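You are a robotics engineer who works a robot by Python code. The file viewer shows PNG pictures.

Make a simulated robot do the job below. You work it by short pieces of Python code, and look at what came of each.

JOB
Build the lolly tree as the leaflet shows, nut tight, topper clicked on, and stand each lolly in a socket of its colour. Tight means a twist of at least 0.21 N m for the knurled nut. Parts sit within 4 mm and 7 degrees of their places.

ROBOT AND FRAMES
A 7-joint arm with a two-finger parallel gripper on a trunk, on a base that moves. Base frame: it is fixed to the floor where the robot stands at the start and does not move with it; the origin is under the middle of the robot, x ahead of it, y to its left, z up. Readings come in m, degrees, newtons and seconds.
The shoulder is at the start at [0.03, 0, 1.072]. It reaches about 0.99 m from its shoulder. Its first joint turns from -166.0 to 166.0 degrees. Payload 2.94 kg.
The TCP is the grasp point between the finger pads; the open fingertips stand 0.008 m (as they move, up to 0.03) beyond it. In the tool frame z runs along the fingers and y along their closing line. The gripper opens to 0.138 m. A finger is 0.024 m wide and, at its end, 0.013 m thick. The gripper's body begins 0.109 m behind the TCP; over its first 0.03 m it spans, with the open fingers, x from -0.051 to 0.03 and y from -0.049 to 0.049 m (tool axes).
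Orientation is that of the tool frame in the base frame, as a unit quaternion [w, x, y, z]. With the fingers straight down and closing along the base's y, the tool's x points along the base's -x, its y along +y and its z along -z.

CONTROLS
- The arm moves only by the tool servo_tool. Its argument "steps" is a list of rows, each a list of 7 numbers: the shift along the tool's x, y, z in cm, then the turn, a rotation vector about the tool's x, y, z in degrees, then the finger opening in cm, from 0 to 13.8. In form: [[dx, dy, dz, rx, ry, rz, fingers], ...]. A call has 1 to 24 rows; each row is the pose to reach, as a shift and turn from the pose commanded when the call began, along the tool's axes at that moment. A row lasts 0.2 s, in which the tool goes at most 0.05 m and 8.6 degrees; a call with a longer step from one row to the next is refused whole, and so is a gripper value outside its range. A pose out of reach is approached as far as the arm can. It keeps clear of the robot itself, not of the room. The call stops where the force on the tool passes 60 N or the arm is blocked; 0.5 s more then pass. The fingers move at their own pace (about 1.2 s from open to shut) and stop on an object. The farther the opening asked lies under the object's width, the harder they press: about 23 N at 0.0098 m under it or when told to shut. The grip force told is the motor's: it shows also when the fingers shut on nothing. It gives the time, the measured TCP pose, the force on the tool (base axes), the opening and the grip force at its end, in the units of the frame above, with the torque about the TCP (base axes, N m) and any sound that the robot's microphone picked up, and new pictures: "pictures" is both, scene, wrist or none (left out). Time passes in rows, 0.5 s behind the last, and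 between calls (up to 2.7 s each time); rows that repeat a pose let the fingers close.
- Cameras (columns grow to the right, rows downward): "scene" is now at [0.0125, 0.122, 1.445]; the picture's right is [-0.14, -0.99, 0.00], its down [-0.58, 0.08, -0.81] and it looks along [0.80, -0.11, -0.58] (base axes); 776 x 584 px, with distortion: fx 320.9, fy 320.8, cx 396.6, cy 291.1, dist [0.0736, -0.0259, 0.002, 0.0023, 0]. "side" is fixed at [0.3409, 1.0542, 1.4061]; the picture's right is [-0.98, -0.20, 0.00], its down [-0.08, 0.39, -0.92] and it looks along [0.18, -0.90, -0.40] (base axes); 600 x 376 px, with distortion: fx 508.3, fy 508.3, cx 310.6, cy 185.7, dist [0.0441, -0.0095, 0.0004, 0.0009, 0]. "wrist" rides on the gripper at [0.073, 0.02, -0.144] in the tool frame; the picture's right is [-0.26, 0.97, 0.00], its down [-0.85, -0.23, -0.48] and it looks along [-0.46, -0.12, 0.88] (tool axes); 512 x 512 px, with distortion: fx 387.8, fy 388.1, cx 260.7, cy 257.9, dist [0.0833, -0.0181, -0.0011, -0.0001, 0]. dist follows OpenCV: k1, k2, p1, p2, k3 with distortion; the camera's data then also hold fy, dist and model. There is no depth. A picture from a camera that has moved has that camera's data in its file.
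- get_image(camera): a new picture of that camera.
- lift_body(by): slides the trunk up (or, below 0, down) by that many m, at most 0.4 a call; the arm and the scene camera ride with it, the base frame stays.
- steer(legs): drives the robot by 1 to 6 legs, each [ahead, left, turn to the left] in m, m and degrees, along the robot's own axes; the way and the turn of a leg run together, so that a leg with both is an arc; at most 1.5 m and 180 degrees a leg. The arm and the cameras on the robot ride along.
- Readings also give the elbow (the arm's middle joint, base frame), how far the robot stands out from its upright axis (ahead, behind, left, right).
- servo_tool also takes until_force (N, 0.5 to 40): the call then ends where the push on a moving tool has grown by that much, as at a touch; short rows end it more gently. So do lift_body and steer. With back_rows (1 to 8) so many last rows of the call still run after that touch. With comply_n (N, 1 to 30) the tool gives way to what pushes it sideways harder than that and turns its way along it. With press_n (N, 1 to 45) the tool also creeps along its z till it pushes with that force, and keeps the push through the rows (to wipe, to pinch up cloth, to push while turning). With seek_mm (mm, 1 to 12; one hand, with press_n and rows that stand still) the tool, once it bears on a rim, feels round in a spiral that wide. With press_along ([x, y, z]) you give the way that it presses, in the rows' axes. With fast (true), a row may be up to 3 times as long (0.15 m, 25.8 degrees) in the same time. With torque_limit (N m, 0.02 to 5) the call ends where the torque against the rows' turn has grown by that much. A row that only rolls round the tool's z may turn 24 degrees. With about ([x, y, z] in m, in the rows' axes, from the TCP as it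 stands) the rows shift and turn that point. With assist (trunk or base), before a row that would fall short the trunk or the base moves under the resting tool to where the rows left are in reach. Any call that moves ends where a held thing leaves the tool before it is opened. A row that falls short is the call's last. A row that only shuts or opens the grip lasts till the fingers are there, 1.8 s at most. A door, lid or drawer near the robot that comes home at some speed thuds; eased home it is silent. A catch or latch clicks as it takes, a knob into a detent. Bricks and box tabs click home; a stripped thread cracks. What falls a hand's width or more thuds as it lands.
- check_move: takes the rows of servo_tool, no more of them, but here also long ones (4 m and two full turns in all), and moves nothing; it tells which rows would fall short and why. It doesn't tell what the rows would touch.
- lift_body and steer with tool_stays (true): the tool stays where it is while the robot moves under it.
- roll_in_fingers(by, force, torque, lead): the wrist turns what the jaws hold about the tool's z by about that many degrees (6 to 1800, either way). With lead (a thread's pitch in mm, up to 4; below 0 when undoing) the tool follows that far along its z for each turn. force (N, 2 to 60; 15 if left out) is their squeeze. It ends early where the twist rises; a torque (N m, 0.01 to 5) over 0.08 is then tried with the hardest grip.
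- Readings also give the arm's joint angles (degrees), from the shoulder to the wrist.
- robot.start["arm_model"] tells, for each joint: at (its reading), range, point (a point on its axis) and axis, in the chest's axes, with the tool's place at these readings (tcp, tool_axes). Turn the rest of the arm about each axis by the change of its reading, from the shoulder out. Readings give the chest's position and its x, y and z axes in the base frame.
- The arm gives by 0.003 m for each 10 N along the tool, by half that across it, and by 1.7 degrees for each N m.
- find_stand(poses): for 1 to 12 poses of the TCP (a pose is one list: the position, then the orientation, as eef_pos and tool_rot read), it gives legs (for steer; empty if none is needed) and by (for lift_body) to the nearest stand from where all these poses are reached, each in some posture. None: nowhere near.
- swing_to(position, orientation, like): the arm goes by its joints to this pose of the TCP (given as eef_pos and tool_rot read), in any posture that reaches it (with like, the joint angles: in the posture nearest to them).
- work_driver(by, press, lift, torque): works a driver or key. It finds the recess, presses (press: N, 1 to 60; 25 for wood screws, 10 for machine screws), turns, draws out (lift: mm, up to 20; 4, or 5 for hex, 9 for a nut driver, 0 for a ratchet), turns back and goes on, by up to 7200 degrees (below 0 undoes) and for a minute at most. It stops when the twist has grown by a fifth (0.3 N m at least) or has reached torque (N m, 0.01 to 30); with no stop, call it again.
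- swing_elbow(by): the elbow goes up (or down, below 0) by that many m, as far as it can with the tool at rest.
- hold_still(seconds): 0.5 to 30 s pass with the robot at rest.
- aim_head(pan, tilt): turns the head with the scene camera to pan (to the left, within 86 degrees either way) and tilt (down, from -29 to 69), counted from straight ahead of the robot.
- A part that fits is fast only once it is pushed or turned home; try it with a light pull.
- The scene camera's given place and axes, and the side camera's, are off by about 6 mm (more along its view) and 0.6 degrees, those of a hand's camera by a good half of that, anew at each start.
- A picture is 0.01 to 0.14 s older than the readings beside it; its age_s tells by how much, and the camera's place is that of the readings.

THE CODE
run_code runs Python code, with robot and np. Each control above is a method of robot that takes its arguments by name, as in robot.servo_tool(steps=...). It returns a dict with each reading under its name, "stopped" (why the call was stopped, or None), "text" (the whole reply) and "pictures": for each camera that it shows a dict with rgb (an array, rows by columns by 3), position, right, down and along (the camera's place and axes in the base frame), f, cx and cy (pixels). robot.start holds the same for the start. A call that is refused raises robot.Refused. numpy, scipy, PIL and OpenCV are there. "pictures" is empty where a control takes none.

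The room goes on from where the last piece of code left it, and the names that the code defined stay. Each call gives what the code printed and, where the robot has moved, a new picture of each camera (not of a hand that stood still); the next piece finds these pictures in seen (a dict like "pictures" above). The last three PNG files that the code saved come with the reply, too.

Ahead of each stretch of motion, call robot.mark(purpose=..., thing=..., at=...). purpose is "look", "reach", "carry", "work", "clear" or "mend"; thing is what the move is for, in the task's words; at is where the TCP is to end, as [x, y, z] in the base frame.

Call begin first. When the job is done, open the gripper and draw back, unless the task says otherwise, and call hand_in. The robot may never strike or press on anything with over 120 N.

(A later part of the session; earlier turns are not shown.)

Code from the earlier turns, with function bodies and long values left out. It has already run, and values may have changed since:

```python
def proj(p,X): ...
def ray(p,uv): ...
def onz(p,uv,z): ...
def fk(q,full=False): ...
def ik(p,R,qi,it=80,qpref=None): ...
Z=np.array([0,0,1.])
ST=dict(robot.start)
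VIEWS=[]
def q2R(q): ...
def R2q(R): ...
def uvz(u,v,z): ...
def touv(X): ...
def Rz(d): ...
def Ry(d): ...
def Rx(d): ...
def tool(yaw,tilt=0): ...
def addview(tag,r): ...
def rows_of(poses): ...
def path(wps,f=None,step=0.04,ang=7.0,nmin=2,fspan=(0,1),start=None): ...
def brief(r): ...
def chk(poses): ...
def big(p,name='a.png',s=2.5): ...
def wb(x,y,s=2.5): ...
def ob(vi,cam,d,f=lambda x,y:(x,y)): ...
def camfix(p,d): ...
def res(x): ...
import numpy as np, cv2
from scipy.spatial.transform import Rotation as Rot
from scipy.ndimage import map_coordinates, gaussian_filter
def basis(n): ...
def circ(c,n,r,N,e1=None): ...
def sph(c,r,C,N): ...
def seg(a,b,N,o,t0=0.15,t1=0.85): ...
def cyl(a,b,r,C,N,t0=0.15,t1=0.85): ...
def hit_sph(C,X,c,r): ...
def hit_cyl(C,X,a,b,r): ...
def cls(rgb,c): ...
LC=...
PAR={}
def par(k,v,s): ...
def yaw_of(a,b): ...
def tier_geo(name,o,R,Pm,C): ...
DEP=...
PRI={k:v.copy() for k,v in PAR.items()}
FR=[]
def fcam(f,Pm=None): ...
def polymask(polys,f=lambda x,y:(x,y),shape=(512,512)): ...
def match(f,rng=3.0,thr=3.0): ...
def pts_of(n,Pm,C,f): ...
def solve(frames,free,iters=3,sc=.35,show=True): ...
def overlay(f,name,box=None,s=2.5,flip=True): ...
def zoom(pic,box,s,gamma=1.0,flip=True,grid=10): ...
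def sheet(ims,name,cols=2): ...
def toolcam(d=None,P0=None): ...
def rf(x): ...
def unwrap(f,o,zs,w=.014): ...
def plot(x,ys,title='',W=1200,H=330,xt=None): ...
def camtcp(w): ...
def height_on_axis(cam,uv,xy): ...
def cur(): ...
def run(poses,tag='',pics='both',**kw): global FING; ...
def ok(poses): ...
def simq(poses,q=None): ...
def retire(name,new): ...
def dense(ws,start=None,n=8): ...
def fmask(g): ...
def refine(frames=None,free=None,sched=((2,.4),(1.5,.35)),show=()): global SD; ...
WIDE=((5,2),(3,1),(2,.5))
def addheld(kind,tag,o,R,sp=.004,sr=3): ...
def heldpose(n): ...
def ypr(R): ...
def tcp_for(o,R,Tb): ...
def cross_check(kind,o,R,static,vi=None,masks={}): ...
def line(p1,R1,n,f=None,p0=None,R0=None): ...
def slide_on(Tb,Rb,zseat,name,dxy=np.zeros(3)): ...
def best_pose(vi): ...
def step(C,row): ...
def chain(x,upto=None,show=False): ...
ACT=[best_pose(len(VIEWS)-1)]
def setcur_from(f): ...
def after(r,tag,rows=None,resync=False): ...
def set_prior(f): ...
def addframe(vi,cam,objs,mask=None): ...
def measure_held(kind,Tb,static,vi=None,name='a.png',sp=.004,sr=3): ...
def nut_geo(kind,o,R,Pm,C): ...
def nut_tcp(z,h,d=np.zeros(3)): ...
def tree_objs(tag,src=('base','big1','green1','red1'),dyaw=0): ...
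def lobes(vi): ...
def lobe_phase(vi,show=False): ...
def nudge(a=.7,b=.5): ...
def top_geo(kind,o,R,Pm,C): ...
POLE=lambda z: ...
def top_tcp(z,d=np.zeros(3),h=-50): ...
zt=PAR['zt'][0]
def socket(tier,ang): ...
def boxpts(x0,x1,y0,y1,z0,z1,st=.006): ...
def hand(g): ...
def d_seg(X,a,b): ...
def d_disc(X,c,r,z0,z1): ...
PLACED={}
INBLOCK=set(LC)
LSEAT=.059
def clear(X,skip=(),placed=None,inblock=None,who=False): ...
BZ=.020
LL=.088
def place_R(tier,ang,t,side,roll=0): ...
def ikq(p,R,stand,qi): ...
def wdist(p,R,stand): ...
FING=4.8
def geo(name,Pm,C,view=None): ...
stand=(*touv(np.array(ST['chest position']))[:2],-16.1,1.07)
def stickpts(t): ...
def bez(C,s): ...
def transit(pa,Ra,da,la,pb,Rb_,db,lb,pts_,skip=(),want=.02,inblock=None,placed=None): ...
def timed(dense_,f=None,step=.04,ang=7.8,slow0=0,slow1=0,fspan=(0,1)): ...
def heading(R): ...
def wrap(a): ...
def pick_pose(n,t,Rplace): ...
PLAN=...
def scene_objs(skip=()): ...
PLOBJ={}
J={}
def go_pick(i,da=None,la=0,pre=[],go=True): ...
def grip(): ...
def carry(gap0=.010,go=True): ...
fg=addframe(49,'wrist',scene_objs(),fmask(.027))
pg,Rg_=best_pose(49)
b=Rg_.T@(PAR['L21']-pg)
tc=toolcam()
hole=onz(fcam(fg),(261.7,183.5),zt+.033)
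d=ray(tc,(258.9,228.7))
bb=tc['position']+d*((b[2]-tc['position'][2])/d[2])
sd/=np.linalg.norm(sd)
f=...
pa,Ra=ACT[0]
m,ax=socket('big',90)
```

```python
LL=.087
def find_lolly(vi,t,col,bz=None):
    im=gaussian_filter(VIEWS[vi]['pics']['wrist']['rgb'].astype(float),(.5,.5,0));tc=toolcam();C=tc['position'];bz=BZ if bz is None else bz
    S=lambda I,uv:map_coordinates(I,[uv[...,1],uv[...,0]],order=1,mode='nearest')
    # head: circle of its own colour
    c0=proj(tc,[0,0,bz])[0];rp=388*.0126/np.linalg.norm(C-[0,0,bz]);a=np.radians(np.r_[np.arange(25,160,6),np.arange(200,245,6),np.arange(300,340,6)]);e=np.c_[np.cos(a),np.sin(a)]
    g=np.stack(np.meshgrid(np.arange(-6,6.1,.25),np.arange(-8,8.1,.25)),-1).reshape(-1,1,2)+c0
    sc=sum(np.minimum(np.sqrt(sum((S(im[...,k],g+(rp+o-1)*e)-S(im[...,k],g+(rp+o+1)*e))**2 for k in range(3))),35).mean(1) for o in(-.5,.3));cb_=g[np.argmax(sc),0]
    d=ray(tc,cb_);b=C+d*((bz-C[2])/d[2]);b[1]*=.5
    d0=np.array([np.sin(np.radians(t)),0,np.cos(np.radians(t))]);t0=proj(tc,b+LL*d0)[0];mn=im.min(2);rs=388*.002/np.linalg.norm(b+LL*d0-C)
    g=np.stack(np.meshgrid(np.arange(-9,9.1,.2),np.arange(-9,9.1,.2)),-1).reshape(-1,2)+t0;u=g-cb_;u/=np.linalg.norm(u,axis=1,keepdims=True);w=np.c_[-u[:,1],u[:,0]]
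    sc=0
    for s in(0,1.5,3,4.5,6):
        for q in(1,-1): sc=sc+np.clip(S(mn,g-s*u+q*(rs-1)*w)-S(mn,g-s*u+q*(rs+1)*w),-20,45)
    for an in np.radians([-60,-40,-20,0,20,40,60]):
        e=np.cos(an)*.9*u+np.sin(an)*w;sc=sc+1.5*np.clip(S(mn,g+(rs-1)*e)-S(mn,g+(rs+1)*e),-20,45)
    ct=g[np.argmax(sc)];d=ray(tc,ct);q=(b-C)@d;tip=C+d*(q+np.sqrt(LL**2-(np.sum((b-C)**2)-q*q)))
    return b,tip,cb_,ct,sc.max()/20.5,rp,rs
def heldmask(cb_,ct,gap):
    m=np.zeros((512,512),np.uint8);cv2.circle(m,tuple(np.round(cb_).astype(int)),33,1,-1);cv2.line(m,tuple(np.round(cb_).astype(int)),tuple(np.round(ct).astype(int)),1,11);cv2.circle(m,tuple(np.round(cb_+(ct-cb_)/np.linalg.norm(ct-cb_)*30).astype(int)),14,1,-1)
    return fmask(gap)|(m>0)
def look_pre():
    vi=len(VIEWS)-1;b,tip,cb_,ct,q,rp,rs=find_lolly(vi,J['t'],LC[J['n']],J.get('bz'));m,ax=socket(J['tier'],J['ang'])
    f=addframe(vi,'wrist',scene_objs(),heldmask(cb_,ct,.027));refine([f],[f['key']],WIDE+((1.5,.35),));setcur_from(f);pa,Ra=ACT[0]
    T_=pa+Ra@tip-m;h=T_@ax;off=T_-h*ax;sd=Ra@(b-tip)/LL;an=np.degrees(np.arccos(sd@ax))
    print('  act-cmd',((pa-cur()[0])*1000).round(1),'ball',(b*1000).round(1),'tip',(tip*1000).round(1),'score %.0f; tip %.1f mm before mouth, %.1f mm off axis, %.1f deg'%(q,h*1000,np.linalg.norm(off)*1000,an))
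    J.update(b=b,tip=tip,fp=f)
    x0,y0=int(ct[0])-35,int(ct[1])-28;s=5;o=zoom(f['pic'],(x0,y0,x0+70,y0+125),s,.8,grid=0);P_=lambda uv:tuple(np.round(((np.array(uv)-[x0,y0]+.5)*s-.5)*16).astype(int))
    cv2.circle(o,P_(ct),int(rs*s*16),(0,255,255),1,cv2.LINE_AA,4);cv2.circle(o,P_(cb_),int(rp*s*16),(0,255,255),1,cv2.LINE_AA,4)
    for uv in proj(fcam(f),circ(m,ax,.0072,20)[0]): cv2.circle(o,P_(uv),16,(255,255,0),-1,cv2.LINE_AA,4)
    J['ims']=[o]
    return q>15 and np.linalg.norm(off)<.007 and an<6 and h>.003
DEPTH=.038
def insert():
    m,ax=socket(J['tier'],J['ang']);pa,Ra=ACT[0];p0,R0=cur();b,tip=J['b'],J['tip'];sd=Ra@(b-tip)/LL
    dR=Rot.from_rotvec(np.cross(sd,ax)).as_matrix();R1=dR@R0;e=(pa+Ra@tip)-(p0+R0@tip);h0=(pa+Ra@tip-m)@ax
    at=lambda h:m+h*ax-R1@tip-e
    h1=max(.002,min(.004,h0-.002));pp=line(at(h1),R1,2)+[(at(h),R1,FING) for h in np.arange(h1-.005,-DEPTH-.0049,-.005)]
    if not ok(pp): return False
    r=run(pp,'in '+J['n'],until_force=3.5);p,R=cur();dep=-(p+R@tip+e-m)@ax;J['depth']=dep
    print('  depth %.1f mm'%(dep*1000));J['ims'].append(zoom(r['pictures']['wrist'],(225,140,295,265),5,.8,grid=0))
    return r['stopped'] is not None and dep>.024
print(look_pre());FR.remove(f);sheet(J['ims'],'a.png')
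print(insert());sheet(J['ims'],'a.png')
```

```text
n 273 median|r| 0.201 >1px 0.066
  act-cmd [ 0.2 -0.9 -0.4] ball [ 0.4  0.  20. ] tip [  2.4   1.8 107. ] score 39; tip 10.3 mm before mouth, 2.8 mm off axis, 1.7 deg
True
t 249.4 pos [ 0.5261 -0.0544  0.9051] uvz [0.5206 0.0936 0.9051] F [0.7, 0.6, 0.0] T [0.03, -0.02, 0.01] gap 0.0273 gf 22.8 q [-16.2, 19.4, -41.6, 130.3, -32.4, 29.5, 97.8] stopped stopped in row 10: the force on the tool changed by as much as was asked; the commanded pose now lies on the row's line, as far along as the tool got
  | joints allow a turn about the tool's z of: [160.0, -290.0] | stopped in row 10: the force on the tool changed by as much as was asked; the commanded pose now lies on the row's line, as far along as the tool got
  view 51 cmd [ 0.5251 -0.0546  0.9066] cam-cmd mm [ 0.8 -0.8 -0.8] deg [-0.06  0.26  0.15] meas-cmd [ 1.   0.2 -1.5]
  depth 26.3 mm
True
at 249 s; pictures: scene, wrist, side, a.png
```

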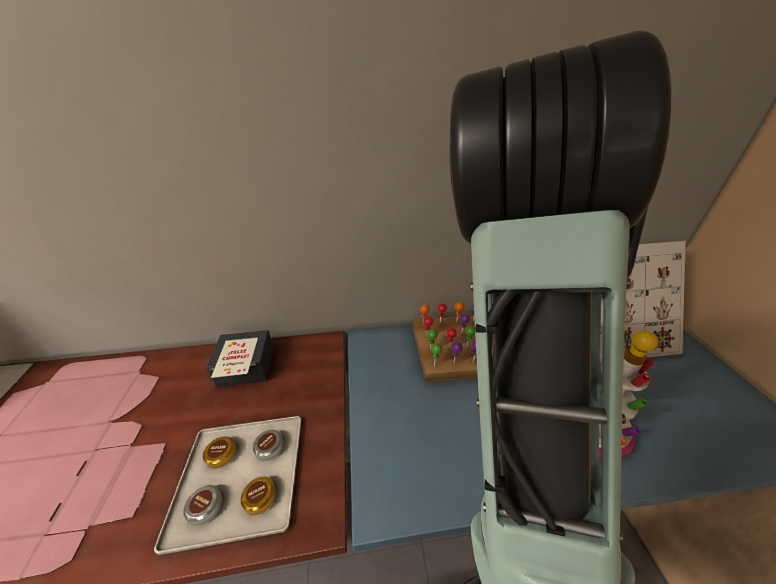

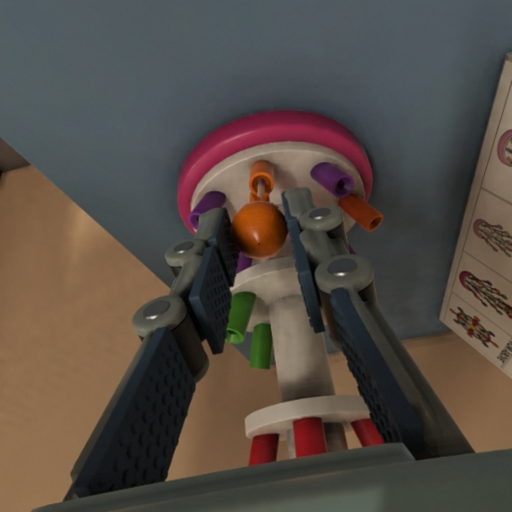

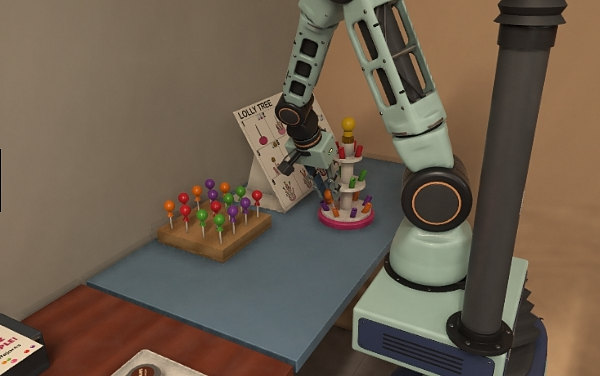

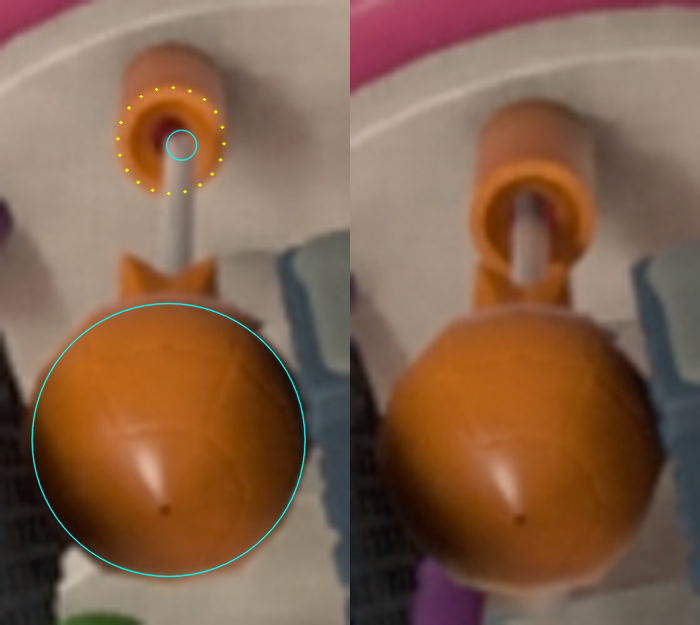

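```python
LSEAT=.060
_geo4=geo
def geo(name,Pm,C,view=None):
    if name[0]=='P' and name[1:] in LC:
        m,ax=socket(*PSOCK[name]);return [('ball',LC[name[1:]],sph(Pm[name],Pm['rl'][0]-.0001,C,24))],[('s',Pm[name],Pm['rl'][0]),('c',Pm[name]-.028*ax,Pm[name],.0065),('c',m,Pm[name],.002)]
    return _geo4(name,Pm,C,view)
PSOCK={};DEPTHS={}
def release():
    n,tier,ang=J['n'],J['tier'],J['ang'];m,ax=socket(tier,ang);p0,R0=cur();DEPTHS[n]=J['depth']
    robot.mark(purpose='clear',thing=LC[n]+' lolly',at=list(p0-.03*R0[:,2]))
    r=run([(p0,R0,3.7)],'rel '+n)
    PLACED[tier,ang]=n;k='P'+n;PSOCK[k]=(tier,ang);par(k,m+(LL-J['depth'])*ax,.003);PRI[k]=PAR[k].copy();DEP[k]=[k];PLOBJ[n]=k
    f=addframe(len(VIEWS)-1,'wrist',scene_objs(),fmask(r['finger_gap']));refine([f],[f['key'],k],WIDE);setcur_from(f)
    v=PAR[k]-m;print('  after release: head %.1f mm from mouth, lean %.1f deg; act-cmd'%(v@ax*1000,np.degrees(np.arccos(v@ax/np.linalg.norm(v)))),((ACT[0][0]-cur()[0])*1000).round(1))
    J['ims'].append(zoom(r['pictures']['wrist'],(225,140,295,265),5,.8,grid=0));sheet(J['ims'],'a.png',3);nudge(.4,.25)
    return -R0[:,2]
da=release()
if go_pick(1,da,.025): print(grip())
```

```text
t 250.0 pos [ 0.5232 -0.0551  0.9044] uvz [0.518  0.0922 0.9044] F [-0.4, 0.3, 0.0] T [0.03, 0.0, -0.04] gap 0.0369 gf 0.1 q [-16.3, 19.3, -41.8, 130.5, -32.5, 29.4, 97.9] stopped None
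  | mean force: [0.18, 0.29, 0.67] | joints allow a turn about the tool's z of: [160.0, -290.0]
  view 52 cmd [ 0.5251 -0.0546  0.9066] cam-cmd mm [-0.6  0.9 -2.5] deg [0.13 0.2  0.09] meas-cmd [-1.9 -0.5 -2.2]
n 240 median|r| 0.189 >1px 0.067
  after release: head 59.9 mm from mouth, lean 4.7 deg; act-cmd [-1.2 -1.6 -1.3]
('L23', 'big', 270, 10, 1)
  pick heading -65 (from -109 to -109) clearance 8.2 mm
  transit 0.30 m, clearance mm [16. 18. 20. 31. 45. 61. 49. 41. 38. 40. 40. 38. 39. 36. 29.]
  rows 10
t 252.4 pos [ 0.7945 -0.069   0.9348] uvz [0.7825 0.154  0.9348] F [0.2, -0.1, -0.7] T [-0.02, -0.03, 0.0] gap 0.0369 gf 0.0 q [9.2, 38.3, -11.6, 79.5, 2.4, 54.4, 30.0] stopped None
  | joints allow a turn about the tool's z of: [170.0, -230.0]
  view 53 cmd [ 0.7941 -0.0704  0.9362] cam-cmd mm [ 0.6  0.3 -0.3] deg [ 0.14  0.11 -0.18] meas-cmd [ 0.4  1.4 -1.4]
n 122 median|r| 0.419 >1px 0.164
n 116 median|r| 0.382 >1px 0.121
n 115 median|r| 0.355 >1px 0.113
  act-cmd [ 0.   0.3 -0.2] [ 0.14  0.01 -0.23] ball moved [ 0.  -0.   0.2] edge pts 15
t 254.2 pos [ 0.797  -0.0781  0.8937] uvz [0.7874 0.146  0.8937] F [0.0, -0.6, -0.2] T [-0.03, 0.0, 0.0] gap 0.0276 gf 22.4 q [10.2, 42.0, -11.0, 80.3, 3.1, 49.7, 29.0] stopped None
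  | mean force: [-0.18, 0.13, 0.19] | joints allow a turn about the tool's z of: [170.0, -230.0]
  view 54 cmd [ 0.7972 -0.0772  0.8951] cam-cmd mm [ 1.1 -1.5 -1.3] deg [ 0.03 -0.13  0.37] meas-cmd [-0.2 -0.9 -1.4]
True
at 254 s; pictures: scene, wrist, side, a.png
```

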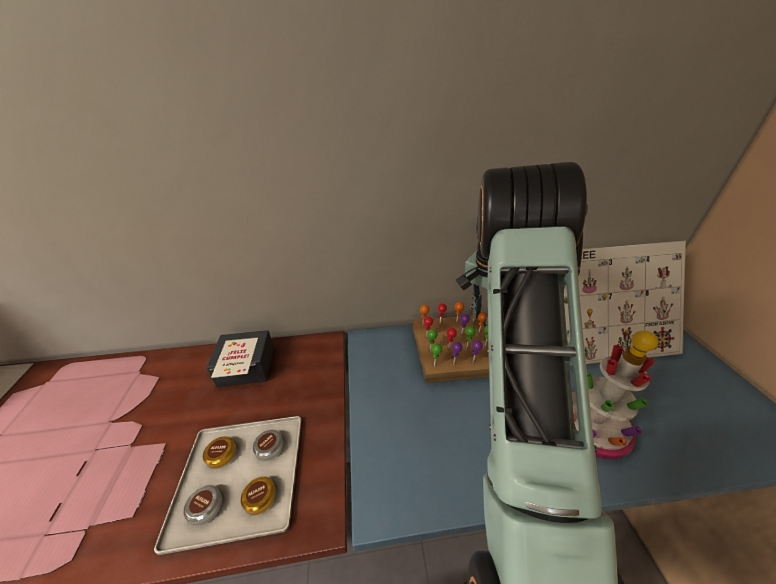

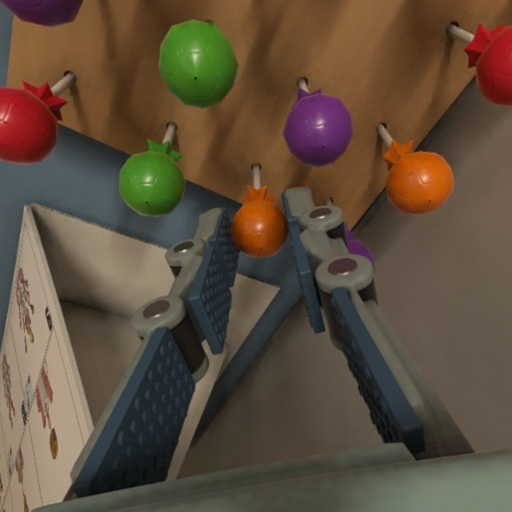

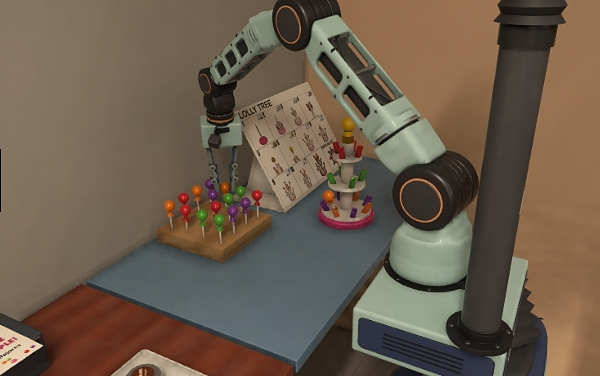

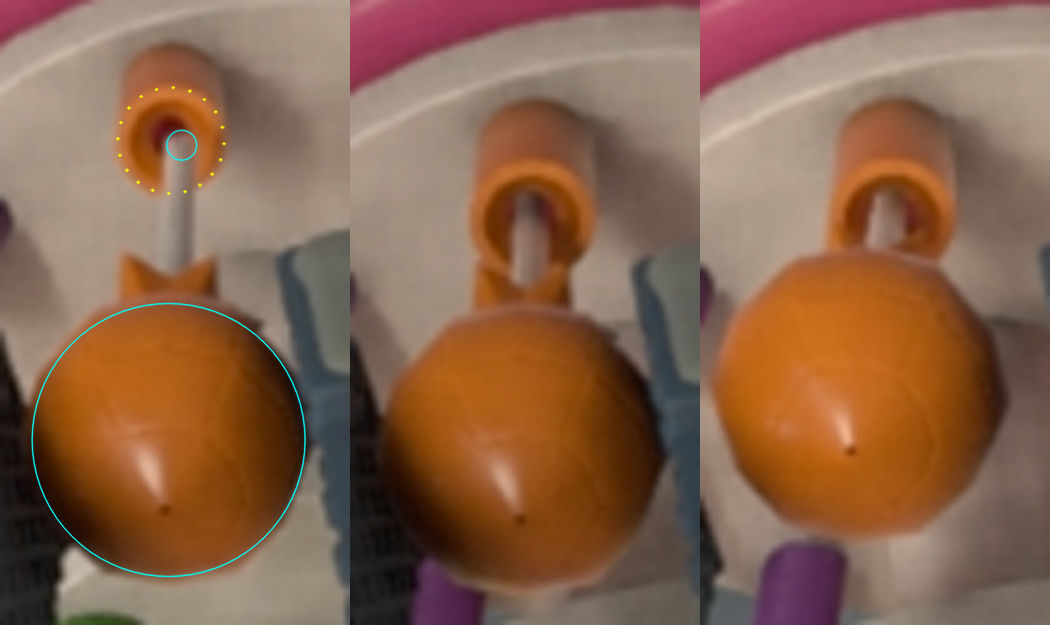

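```python
_clear=clear
def clear(X,skip=(),placed=None,inblock=None,who=False):
    c=_clear(X,skip,placed,inblock)
    for k in PLOBJ.values(): c=min(c,np.linalg.norm(X-PAR[k],axis=1).min()-.013)
    return c
def place():
    if not carry(): return False
    if not look_pre(): sheet(J['ims'],'a.png');print('CHECK');return False
    good=insert();sheet(J['ims'],'a.png');return good
print(place())
```

```text
transit 0.51 m, clearance mm [13. 31. 31. 30. 22. 22. 43. 64. 69. 54. 51. 29. 17. 23. 27.]
  rows 16
t 258.0 pos [ 0.4532 -0.2686  0.936 ] uvz [ 0.5099 -0.1324  0.936 ] F [0.2, 0.5, 0.5] T [-0.03, -0.01, -0.01] gap 0.0276 gf 23.0 q [54.0, 52.0, -17.0, 56.4, 21.2, 89.8, 22.7] stopped None
  | joints allow a turn about the tool's z of: [160.0, -220.0]
  view 55 cmd [ 0.4528 -0.2665  0.9396] cam-cmd mm [ 0.9 -2.6 -0.8] deg [-0.28 -0.15  0.18] meas-cmd [ 0.4 -2.1 -3.6]
n 139 median|r| 0.167 >1px 0.036
  act-cmd [ 0.3 -2.4 -0.7] ball [ 0.6  0.1 20. ] tip [ 10.1  -1.1 106.5] score 37; tip 10.5 mm before mouth, 7.7 mm off axis, 4.0 deg
CHECK
False
at 258 s; pictures: scene, wrist, side, a.png
```

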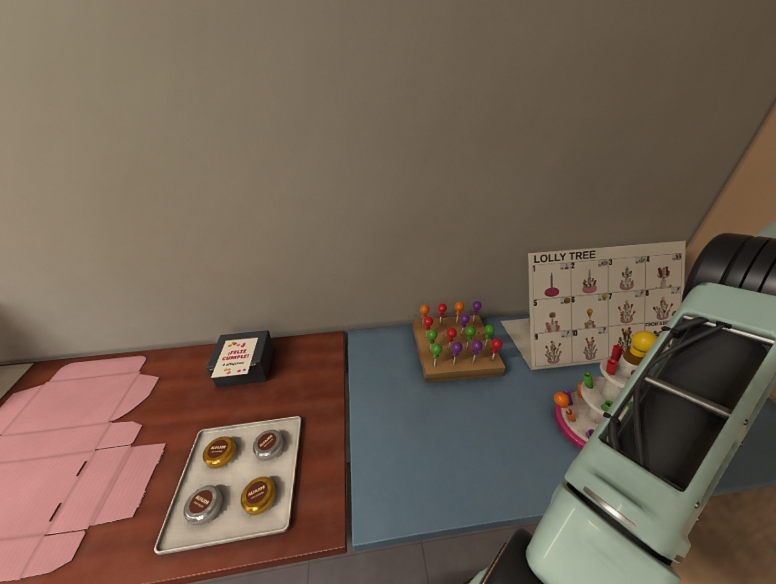

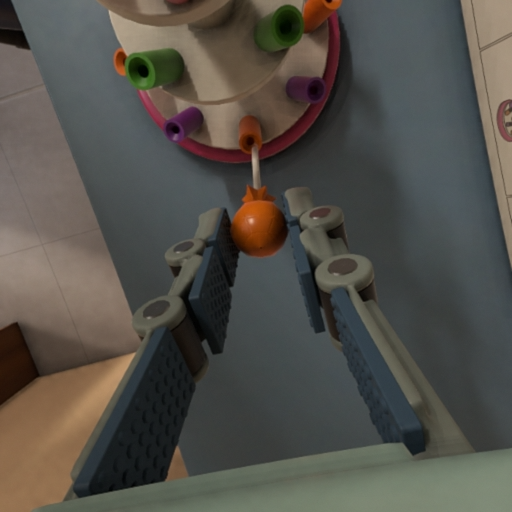

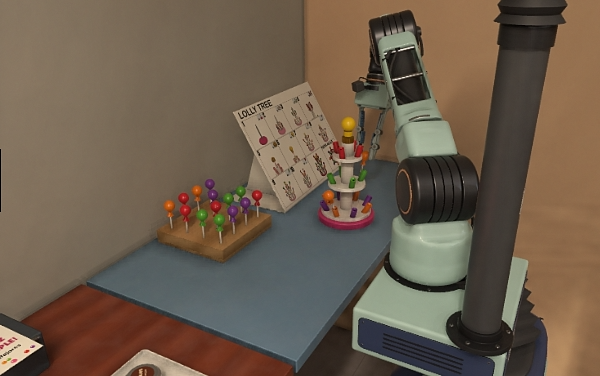

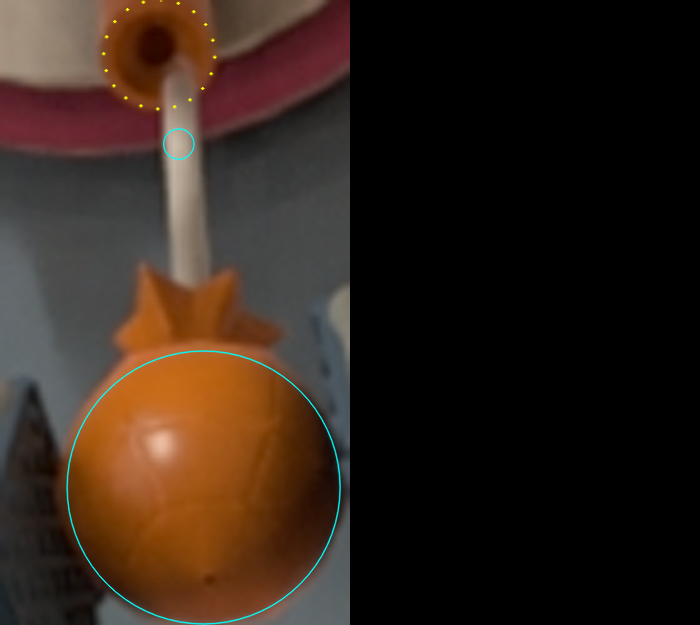

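```python
def find_lolly(vi,t,col,bz=None):
    im=gaussian_filter(VIEWS[vi]['pics']['wrist']['rgb'].astype(float),(.5,.5,0));tc=toolcam();C=tc['position'];bz=BZ if bz is None else bz
    S=lambda I,uv:map_coordinates(I,[uv[...,1],uv[...,0]],order=1,mode='nearest')
    c0=proj(tc,[0,0,bz])[0];rp=388*.0127/np.linalg.norm(C-[0,0,bz]);a=np.radians(np.r_[np.arange(25,160,6),np.arange(200,245,6),np.arange(300,340,6)]);e=np.c_[np.cos(a),np.sin(a)]
    g=np.stack(np.meshgrid(np.arange(-6,6.1,.25),np.arange(-8,8.1,.25)),-1).reshape(-1,1,2)+c0
    sc=sum(np.minimum(np.sqrt(sum((S(im[...,k],g+(rp+o-1)*e)-S(im[...,k],g+(rp+o+1)*e))**2 for k in range(3))),35).mean(1) for o in(-.4,.4));cb_=g[np.argmax(sc),0]
    d=ray(tc,cb_);b=C+d*((bz-C[2])/d[2]);b[1]*=.5
    d0=np.array([np.sin(np.radians(t)),0,np.cos(np.radians(t))]);t0=proj(tc,b+LL*d0)[0];rs=388*.002/np.linalg.norm(b+LL*d0-C)
    gr=100*(im.min(2)+2)/(im.max(2)+8);gr=gr*np.clip(im.min(2)/35,0,1)
    Ls=np.linalg.norm(t0-cb_);best=None
    # direction of the shaft
    for an in np.radians(np.arange(-8,8.01,.1)):
        u0=(t0-cb_)/Ls;u=np.array([u0[0]*np.cos(an)-u0[1]*np.sin(an),u0[0]*np.sin(an)+u0[1]*np.cos(an)]);w=np.array([-u[1],u[0]])
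        s=np.arange(max(Ls-24,33 if t>-3 else 30),Ls-2,1.)[:,None];q=cb_+s*u;v=0
        for sg in(1,-1):
            v+=np.minimum(np.sqrt(sum((S(im[...,k],q+sg*(rs-.7)*w)-S(im[...,k],q+sg*(rs+1.1)*w))**2 for k in range(3))),45).mean()
        v+=.4*np.minimum(S(gr,q),70).mean()
        if best is None or v>best[0]: best=(v,u,w)
    _,u,w=best;s=np.arange(Ls-13,Ls+16,.1);pr=np.mean([S(gr,cb_+s[:,None]*u+k*w) for k in(-1,0,1)],0);c=np.r_[0,np.cumsum(pr)]
    i=np.arange(30,len(s)-30);stp=(c[i]-c[i-25])/25-(c[i+25]-c[i])/25;j=np.argmax(stp*np.exp(-.5*((s[i]-Ls-2.5)/9)**2));ct=cb_+(s[i][j]-.8*rs)*u
    d=ray(tc,ct);q=(b-C)@d;tip=C+d*(q+np.sqrt(LL**2-(np.sum((b-C)**2)-q*q)))
    return b,tip,cb_,ct,stp[j],rp,rs
print(find_lolly(50,0,'orange')[1:5])
FR.remove(J['fp']);g_=look_pre();print(g_);sheet(J['ims'],'a.png')
```

```text
(array([0.0026, 0.0013, 0.107 ]), array([259.2292, 229.253 ]), array([260.9851, 170.3755]), np.float64(46.70908657203269))
n 138 median|r| 0.168 >1px 0.036
  act-cmd [ 0.3 -2.4 -0.7] ball [ 0.7  0.1 20. ] tip [ 17.9   0.7 105.3] score 24; tip 10.3 mm before mouth, 2.0 mm off axis, 1.3 deg
True
at 258 s; pictures: a.png
```

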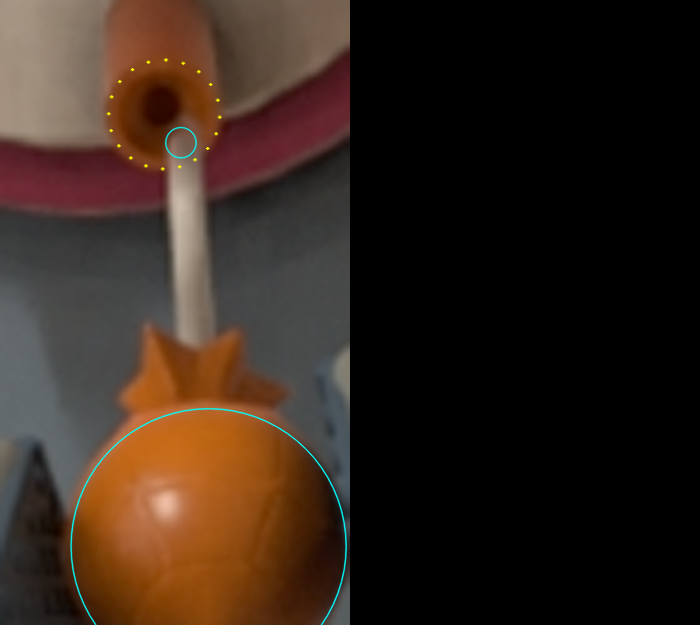

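```python
import inspect
_fl=find_lolly
def find_lolly(vi,t,col,bz=None):
    b,tip,cb_,ct,q,rp,rs=_fl(vi,t,col,bz);im=gaussian_filter(VIEWS[vi]['pics']['wrist']['rgb'].astype(float),(.4,.4,0));tc=toolcam();C=tc['position']
    lg=np.log(im.min(2)+14);u=(ct-cb_)/np.linalg.norm(ct-cb_);w=np.array([-u[1],u[0]]);s=np.arange(-5,10,.1);pr=0
    for k in(-1,0,1):
        P_=ct+(s[:,None]-.17*k*k)*u+k*w;pr=pr+map_coordinates(lg,[P_[:,1],P_[:,0]],order=1)/3
    stp=pr[:-20]-pr[20:];sm=s[10:-10];j=np.argmax(stp*np.exp(-.5*((sm-.8*rs)/5)**2));ct=ct+(sm[j]-.9*rs)*u
    d=ray(tc,ct);k=(b-C)@d;tip=C+d*(k+np.sqrt(LL**2-(np.sum((b-C)**2)-k*k)))
    return b,tip,cb_,ct,q,rp,rs
print(find_lolly(50,0,'orange')[1:5])
FR.remove(J['fp']);g_=look_pre()
if g_ and insert():
    da=release()
    if go_pick(2,da,.025): print(grip())
else: sheet(J['ims'],'a.png')
```

```text
(array([0.0026, 0.0013, 0.107 ]), array([259.2292, 229.253 ]), array([260.9827, 170.4559]), np.float64(46.70908657203269))
n 137 median|r| 0.17 >1px 0.036
  act-cmd [ 0.3 -2.4 -0.7] ball [ 0.7  0.1 20. ] tip [ 19.3   1.  105. ] score 24; tip 10.3 mm before mouth, 2.8 mm off axis, 2.3 deg
t 260.5 pos [ 0.4578 -0.2492  0.9068] uvz [ 0.509  -0.1125  0.9068] F [0.5, -0.8, 0.1] T [-0.08, -0.01, -0.04] gap 0.0276 gf 23.1 q [51.0, 48.9, -17.4, 67.5, 20.5, 80.4, 22.2] stopped stopped in row 10: the force on the tool changed by as much as was asked; the commanded pose now lies on the row's line, as far along as the tool got
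  | joints allow a turn about the tool's z of: [170.0, -230.0] | stopped in row 10: the force on the tool changed by as much as was asked; the commanded pose now lies on the row's line, as far along as the tool got
  view 56 cmd [ 0.4581 -0.2478  0.9084] cam-cmd mm [ 0.1 -1.1 -1.8] deg [-0.08 -0.21 -0.14] meas-cmd [-0.3 -1.4 -1.6]
  depth 26.2 mm
t 261.0 pos [ 0.4578 -0.2491  0.9068] uvz [ 0.5089 -0.1124  0.9068] F [0.1, 0.3, 0.8] T [-0.01, 0.01, -0.03] gap 0.0372 gf 0.0 q [51.0, 49.0, -17.4, 67.4, 20.3, 80.5, 21.8] stopped None
  | mean force: [-0.21, 0.12, 0.42] | joints allow a turn about the tool's z of: [170.0, -230.0]
  view 57 cmd [ 0.4581 -0.2478  0.9084] cam-cmd mm [ 0.  -1.1 -1.8] deg [-0.08 -0.2   0.37] meas-cmd [-0.3 -1.3 -1.6]
n 145 median|r| 0.234 >1px 0.076
  after release: head 62.8 mm from mouth, lean 2.6 deg; act-cmd [-0.4 -1.7 -1.4]
('L32', 'big', 0, 12, 1)
  pick heading -20 (from -108 to -19) clearance 3.7 mm
  transit 0.50 m, clearance mm [15. 20. 24. 20. 27. 41. 59. 58. 40. 36. 27. 27. 39. 52. 41.]
  rows 16
t 264.6 pos [ 0.8488 -0.0429  0.9333] uvz [0.8274 0.1942 0.9333] F [-0.3, 0.0, 0.5] T [0.0, 0.04, 0.01] gap 0.0372 gf 0.1 q [16.4, 40.8, 1.5, 74.7, 1.9, 53.1, -12.5] stopped None
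  | joints allow a turn about the tool's z of: [210.0, -190.0]
  view 58 cmd [ 0.8491 -0.0431  0.9358] cam-cmd mm [ 0.6 -0.7  0. ] deg [0.35 0.08 0.1 ] meas-cmd [-0.3  0.2 -2.5]
n 98 median|r| 0.405 >1px 0.173
n 95 median|r| 0.404 >1px 0.116
n 94 median|r| 0.38 >1px 0.117
  act-cmd [-0.1 -0.9  0. ] [0.18 0.04 0.04] ball moved [-0.1  0.   0. ] edge pts 18
t 266.5 pos [ 0.8571 -0.0442  0.8924] uvz [0.8357 0.1952 0.8924] F [-0.2, 0.9, -0.1] T [-0.03, 0.0, 0.04] gap 0.0267 gf 22.9 q [15.9, 44.5, 1.4, 75.3, 1.7, 48.3, -12.2] stopped None
  | mean force: [0.21, -0.04, 0.06] | joints allow a turn about the tool's z of: [210.0, -190.0]
  view 59 cmd [ 0.8573 -0.0456  0.8948] cam-cmd mm [ 0.7  0.2 -1. ] deg [-0.15 -0.21  0.08] meas-cmd [-0.2  1.4 -2.4]
True
at 267 s; pictures: scene, wrist, side, a.png
```

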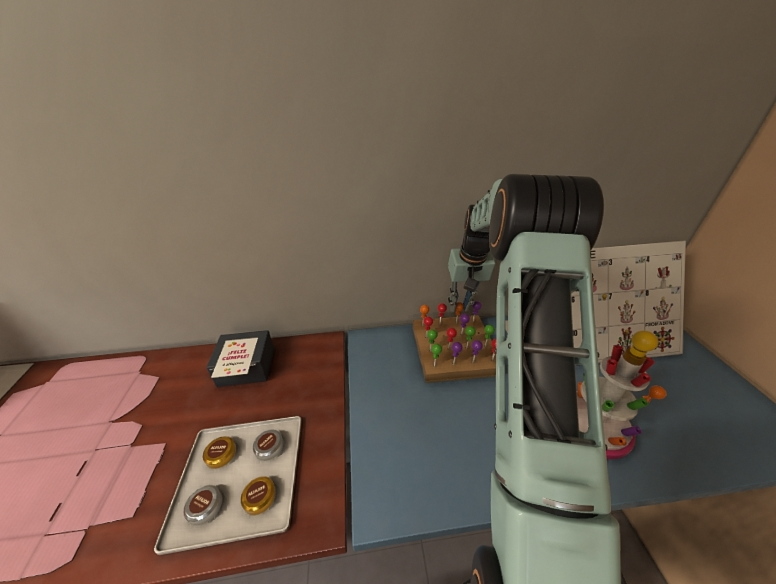

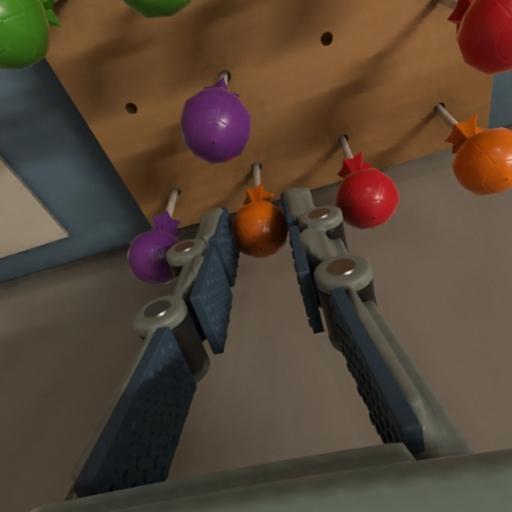

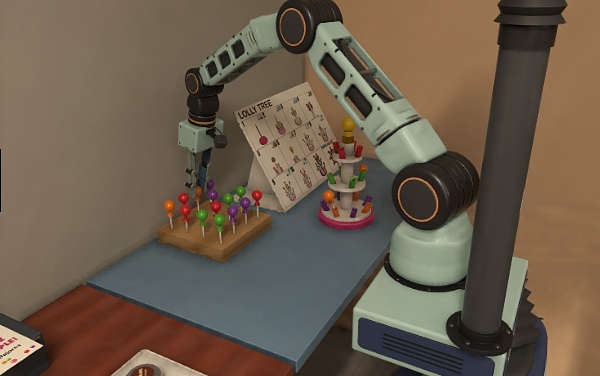

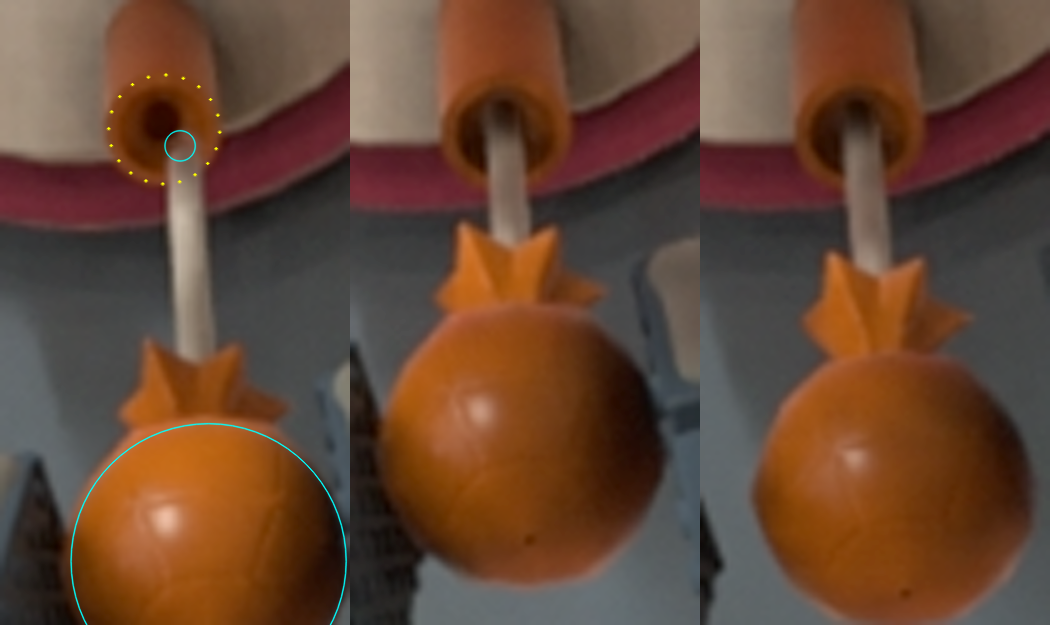

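```python
def cycle():
    if not place(): print('STOPPED before release');return False
    da=release();i=J['i']+1
    if i>=len(PLAN): return True
    if not go_pick(i,da,.025): print('STOPPED before grip');return False
    g=grip();print('gripped',g);return g
cycle()
```

```text
transit 0.36 m, clearance mm [13. 26. 22. 29. 30. 19. 24. 19. 19. 26. 37. 51. 61. 58. 42.]
  rows 12
t 269.3 pos [ 0.6032 -0.1912  0.9367] uvz [ 0.6326 -0.0164  0.9367] F [0.3, 0.2, -0.1] T [0.0, -0.02, 0.01] gap 0.0267 gf 22.6 q [33.9, 48.0, -4.9, 62.2, -5.7, 83.5, -33.5] stopped None
  | joints allow a turn about the tool's z of: [230.0, -150.0]
  view 60 cmd [ 0.6026 -0.1925  0.9398] cam-cmd mm [ 1.4  0.5 -2.1] deg [ 0.09  0.26 -0.08] meas-cmd [ 0.6  1.3 -3.1]
n 137 median|r| 0.209 >1px 0.08
  act-cmd [ 0.9 -0.4 -1.9] ball [ 0.8  0.1 20. ] tip [ 19.2   1.7 105. ] score 48; tip 8.6 mm before mouth, 1.8 mm off axis, 1.2 deg
t 271.8 pos [ 0.5859 -0.1857  0.9068] uvz [ 0.6144 -0.0159  0.9068] F [0.7, -0.5, -0.4] T [0.0, -0.05, 0.03] gap 0.0267 gf 22.5 q [34.1, 46.1, -5.3, 70.9, -6.3, 75.5, -33.5] stopped stopped in row 10: the force on the tool changed by as much as was asked; the commanded pose now lies on the row's line, as far along as the tool got
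  | joints allow a turn about the tool's z of: [240.0, -160.0] | stopped in row 10: the force on the tool changed by as much as was asked; the commanded pose now lies on the row's line, as far along as the tool got
  view 61 cmd [ 0.5856 -0.1863  0.9082] cam-cmd mm [ 1.3 -0.7 -1.5] deg [ 0.09 -0.15 -0.15] meas-cmd [ 0.3  0.6 -1.4]
  depth 27.7 mm
t 272.4 pos [ 0.5858 -0.1858  0.9068] uvz [ 0.6143 -0.0161  0.9068] F [-0.1, -0.9, -0.9] T [-0.04, -0.01, -0.02] gap 0.0377 gf 0.0 q [34.2, 46.1, -5.3, 70.9, -6.3, 75.5, -33.5] stopped None
  | mean force: [0.03, -0.14, -0.17] | joints allow a turn about the tool's z of: [240.0, -160.0]
  view 62 cmd [ 0.5856 -0.1863  0.9082] cam-cmd mm [ 1.2 -0.8 -1.5] deg [ 0.09 -0.16 -0.16] meas-cmd [ 0.2  0.5 -1.4]
n 133 median|r| 0.208 >1px 0.098
  after release: head 60.9 mm from mouth, lean 2.2 deg; act-cmd [ 0.3 -1.  -1.2]
('L30', 'big', 180, 10, -1)
  pick heading -30 (from -18 to -19) clearance 4.3 mm
  transit 0.41 m, clearance mm [16. 12. 23. 44. 43. 32. 32. 26. 29. 27. 33. 32. 27. 32. 27.]
  rows 13
t 275.4 pos [0.8801 0.0537 0.9344] uvz [0.8307 0.2957 0.9344] F [0.3, 1.1, 0.1] T [0.01, 0.0, -0.04] gap 0.037 gf 0.0 q [3.2, 39.6, -2.1, 76.6, -0.4, 53.9, 9.4] stopped None
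  | joints allow a turn about the tool's z of: [190.0, -210.0]
  view 63 cmd [0.8816 0.0532 0.9363] cam-cmd mm [ 0.8 -0.  -1.2] deg [-0.11 -0.07  0.02] meas-cmd [-1.5  0.5 -1.9]
n 105 median|r| 0.439 >1px 0.19
n 106 median|r| 0.436 >1px 0.17
n 104 median|r| 0.417 >1px 0.154
  act-cmd [ 0.2  0.5 -0.7] [-0.06 -0.02 -0.01] ball moved [-0.1 -0.1  0.1] edge pts 18
t 277.0 pos [0.8869 0.0493 0.8938] uvz [0.8384 0.2933 0.8938] F [-0.1, 0.5, 1.4] T [0.0, 0.03, 0.02] gap 0.0265 gf 22.3 q [3.4, 43.5, -2.0, 76.6, -0.3, 50.0, 9.2] stopped None
  | mean force: [-0.05, -0.1, -0.19] | joints allow a turn about the tool's z of: [190.0, -210.0]
  view 64 cmd [0.8877 0.0493 0.8955] cam-cmd mm [ 1.3 -0.2 -0.3] deg [-0.13 -0.07  0.02] meas-cmd [-0.8  0.  -1.7]
gripped True
at 277 s; pictures: scene, wrist, side, a.png
```

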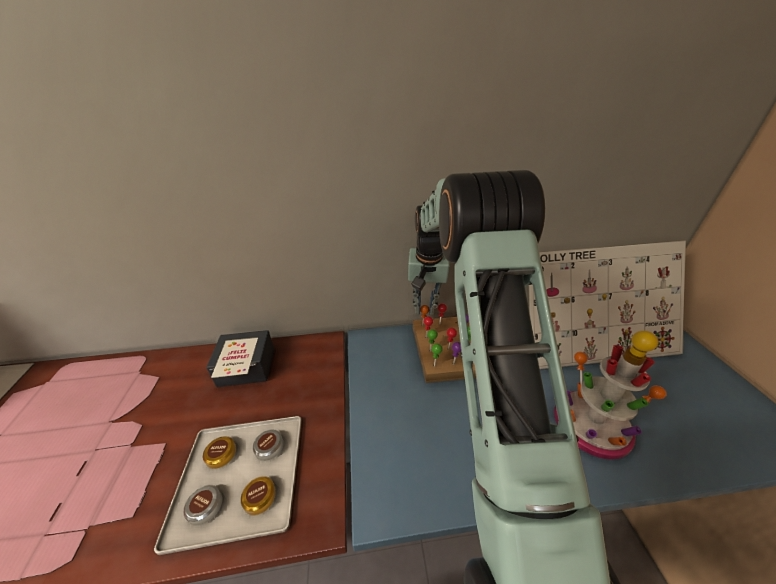

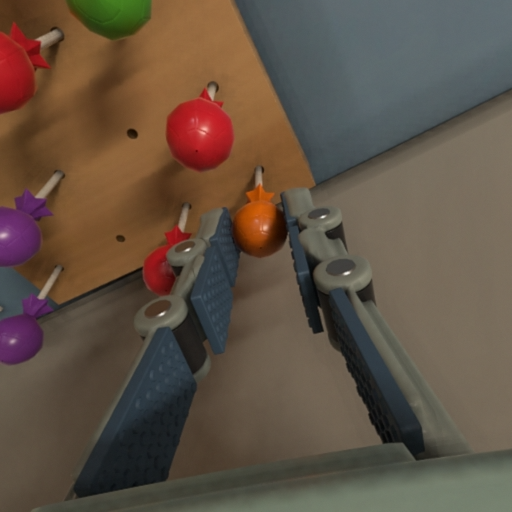

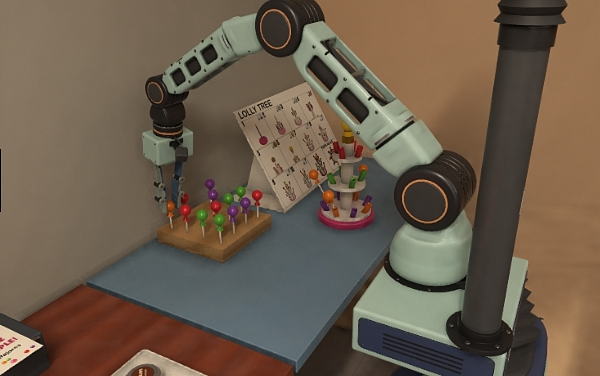

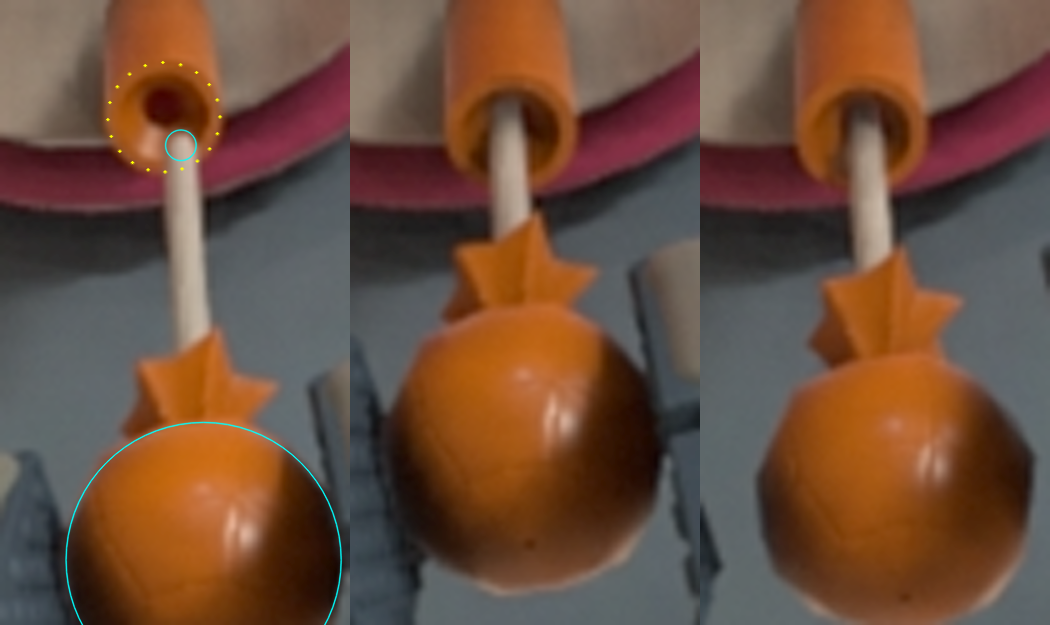

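```python
def simq2(poses):
    q=np.radians(ST['joint angles']);out=[]
    for w in poses:
        q,e=ikq(w[0],w[1],stand,q);out.append(np.r_[np.degrees(q),e*1000,wdist(w[0],w[1],stand)*1000])
    return np.array(out).round(0)
carry(go=False);print(simq2(J['pp']));print(ok(J['pp']))
```

```text
transit 0.68 m, clearance mm [ 10.  14.  21.  17.  37.  45.  62.  83. 104.  78.  54.  42.  23.  21.  29.]
  rows 20
NOT RUN
[[   3.   42.   -2.   76.   -0.   52.    9.    0.  602.]
 [   4.   39.   -2.   76.   -0.   55.    9.    0.  603.]
 [   5.   33.   -2.   82.   -0.   54.    7.    0.  580.]
 [   7.   27.   -2.   90.    0.   51.    4.    0.  552.]
 [  10.   20.   -2.   96.    1.   49.   -0.    0.  525.]
 [  13.   14.   -2.  102.    3.   47.   -5.    0.  499.]
 [  16.    9.   -2.  108.    5.   45.  -11.    0.  474.]
 [  20.    3.   -3.  113.    8.   44.  -18.    0.  450.]
 [  23.   -1.   -5.  117.   11.   43.  -26.    0.  428.]
 [  26.   -5.   -9.  121.   15.   43.  -35.    0.  409.]
 [  28.   -8.  -13.  124.   19.   43.  -45.    0.  392.]
 [  30.  -10.  -19.  127.   23.   44.  -56.    0.  378.]
 [  31.  -11.  -25.  129.   27.   45.  -67.    0.  368.]
 [  33.  -10.  -32.  130.   32.   46.  -80.    0.  362.]
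 [  34.   -6.  -40.  130.   38.   49.  -94.    0.  360.]
 [  36.    0.  -47.  130.   47.   53. -109.    0.  361.]
 [  40.    9.  -50.  130.   56.   58. -123.    0.  364.]
 [  43.   15.  -49.  130.   61.   60. -131.    0.  364.]
 [  44.   18.  -48.  130.   64.   60. -134.    0.  363.]
 [  44.   19.  -47.  130.   66.   59. -135.    0.  361.]]
True
at 277 s; pictures: scene, wrist, side
```

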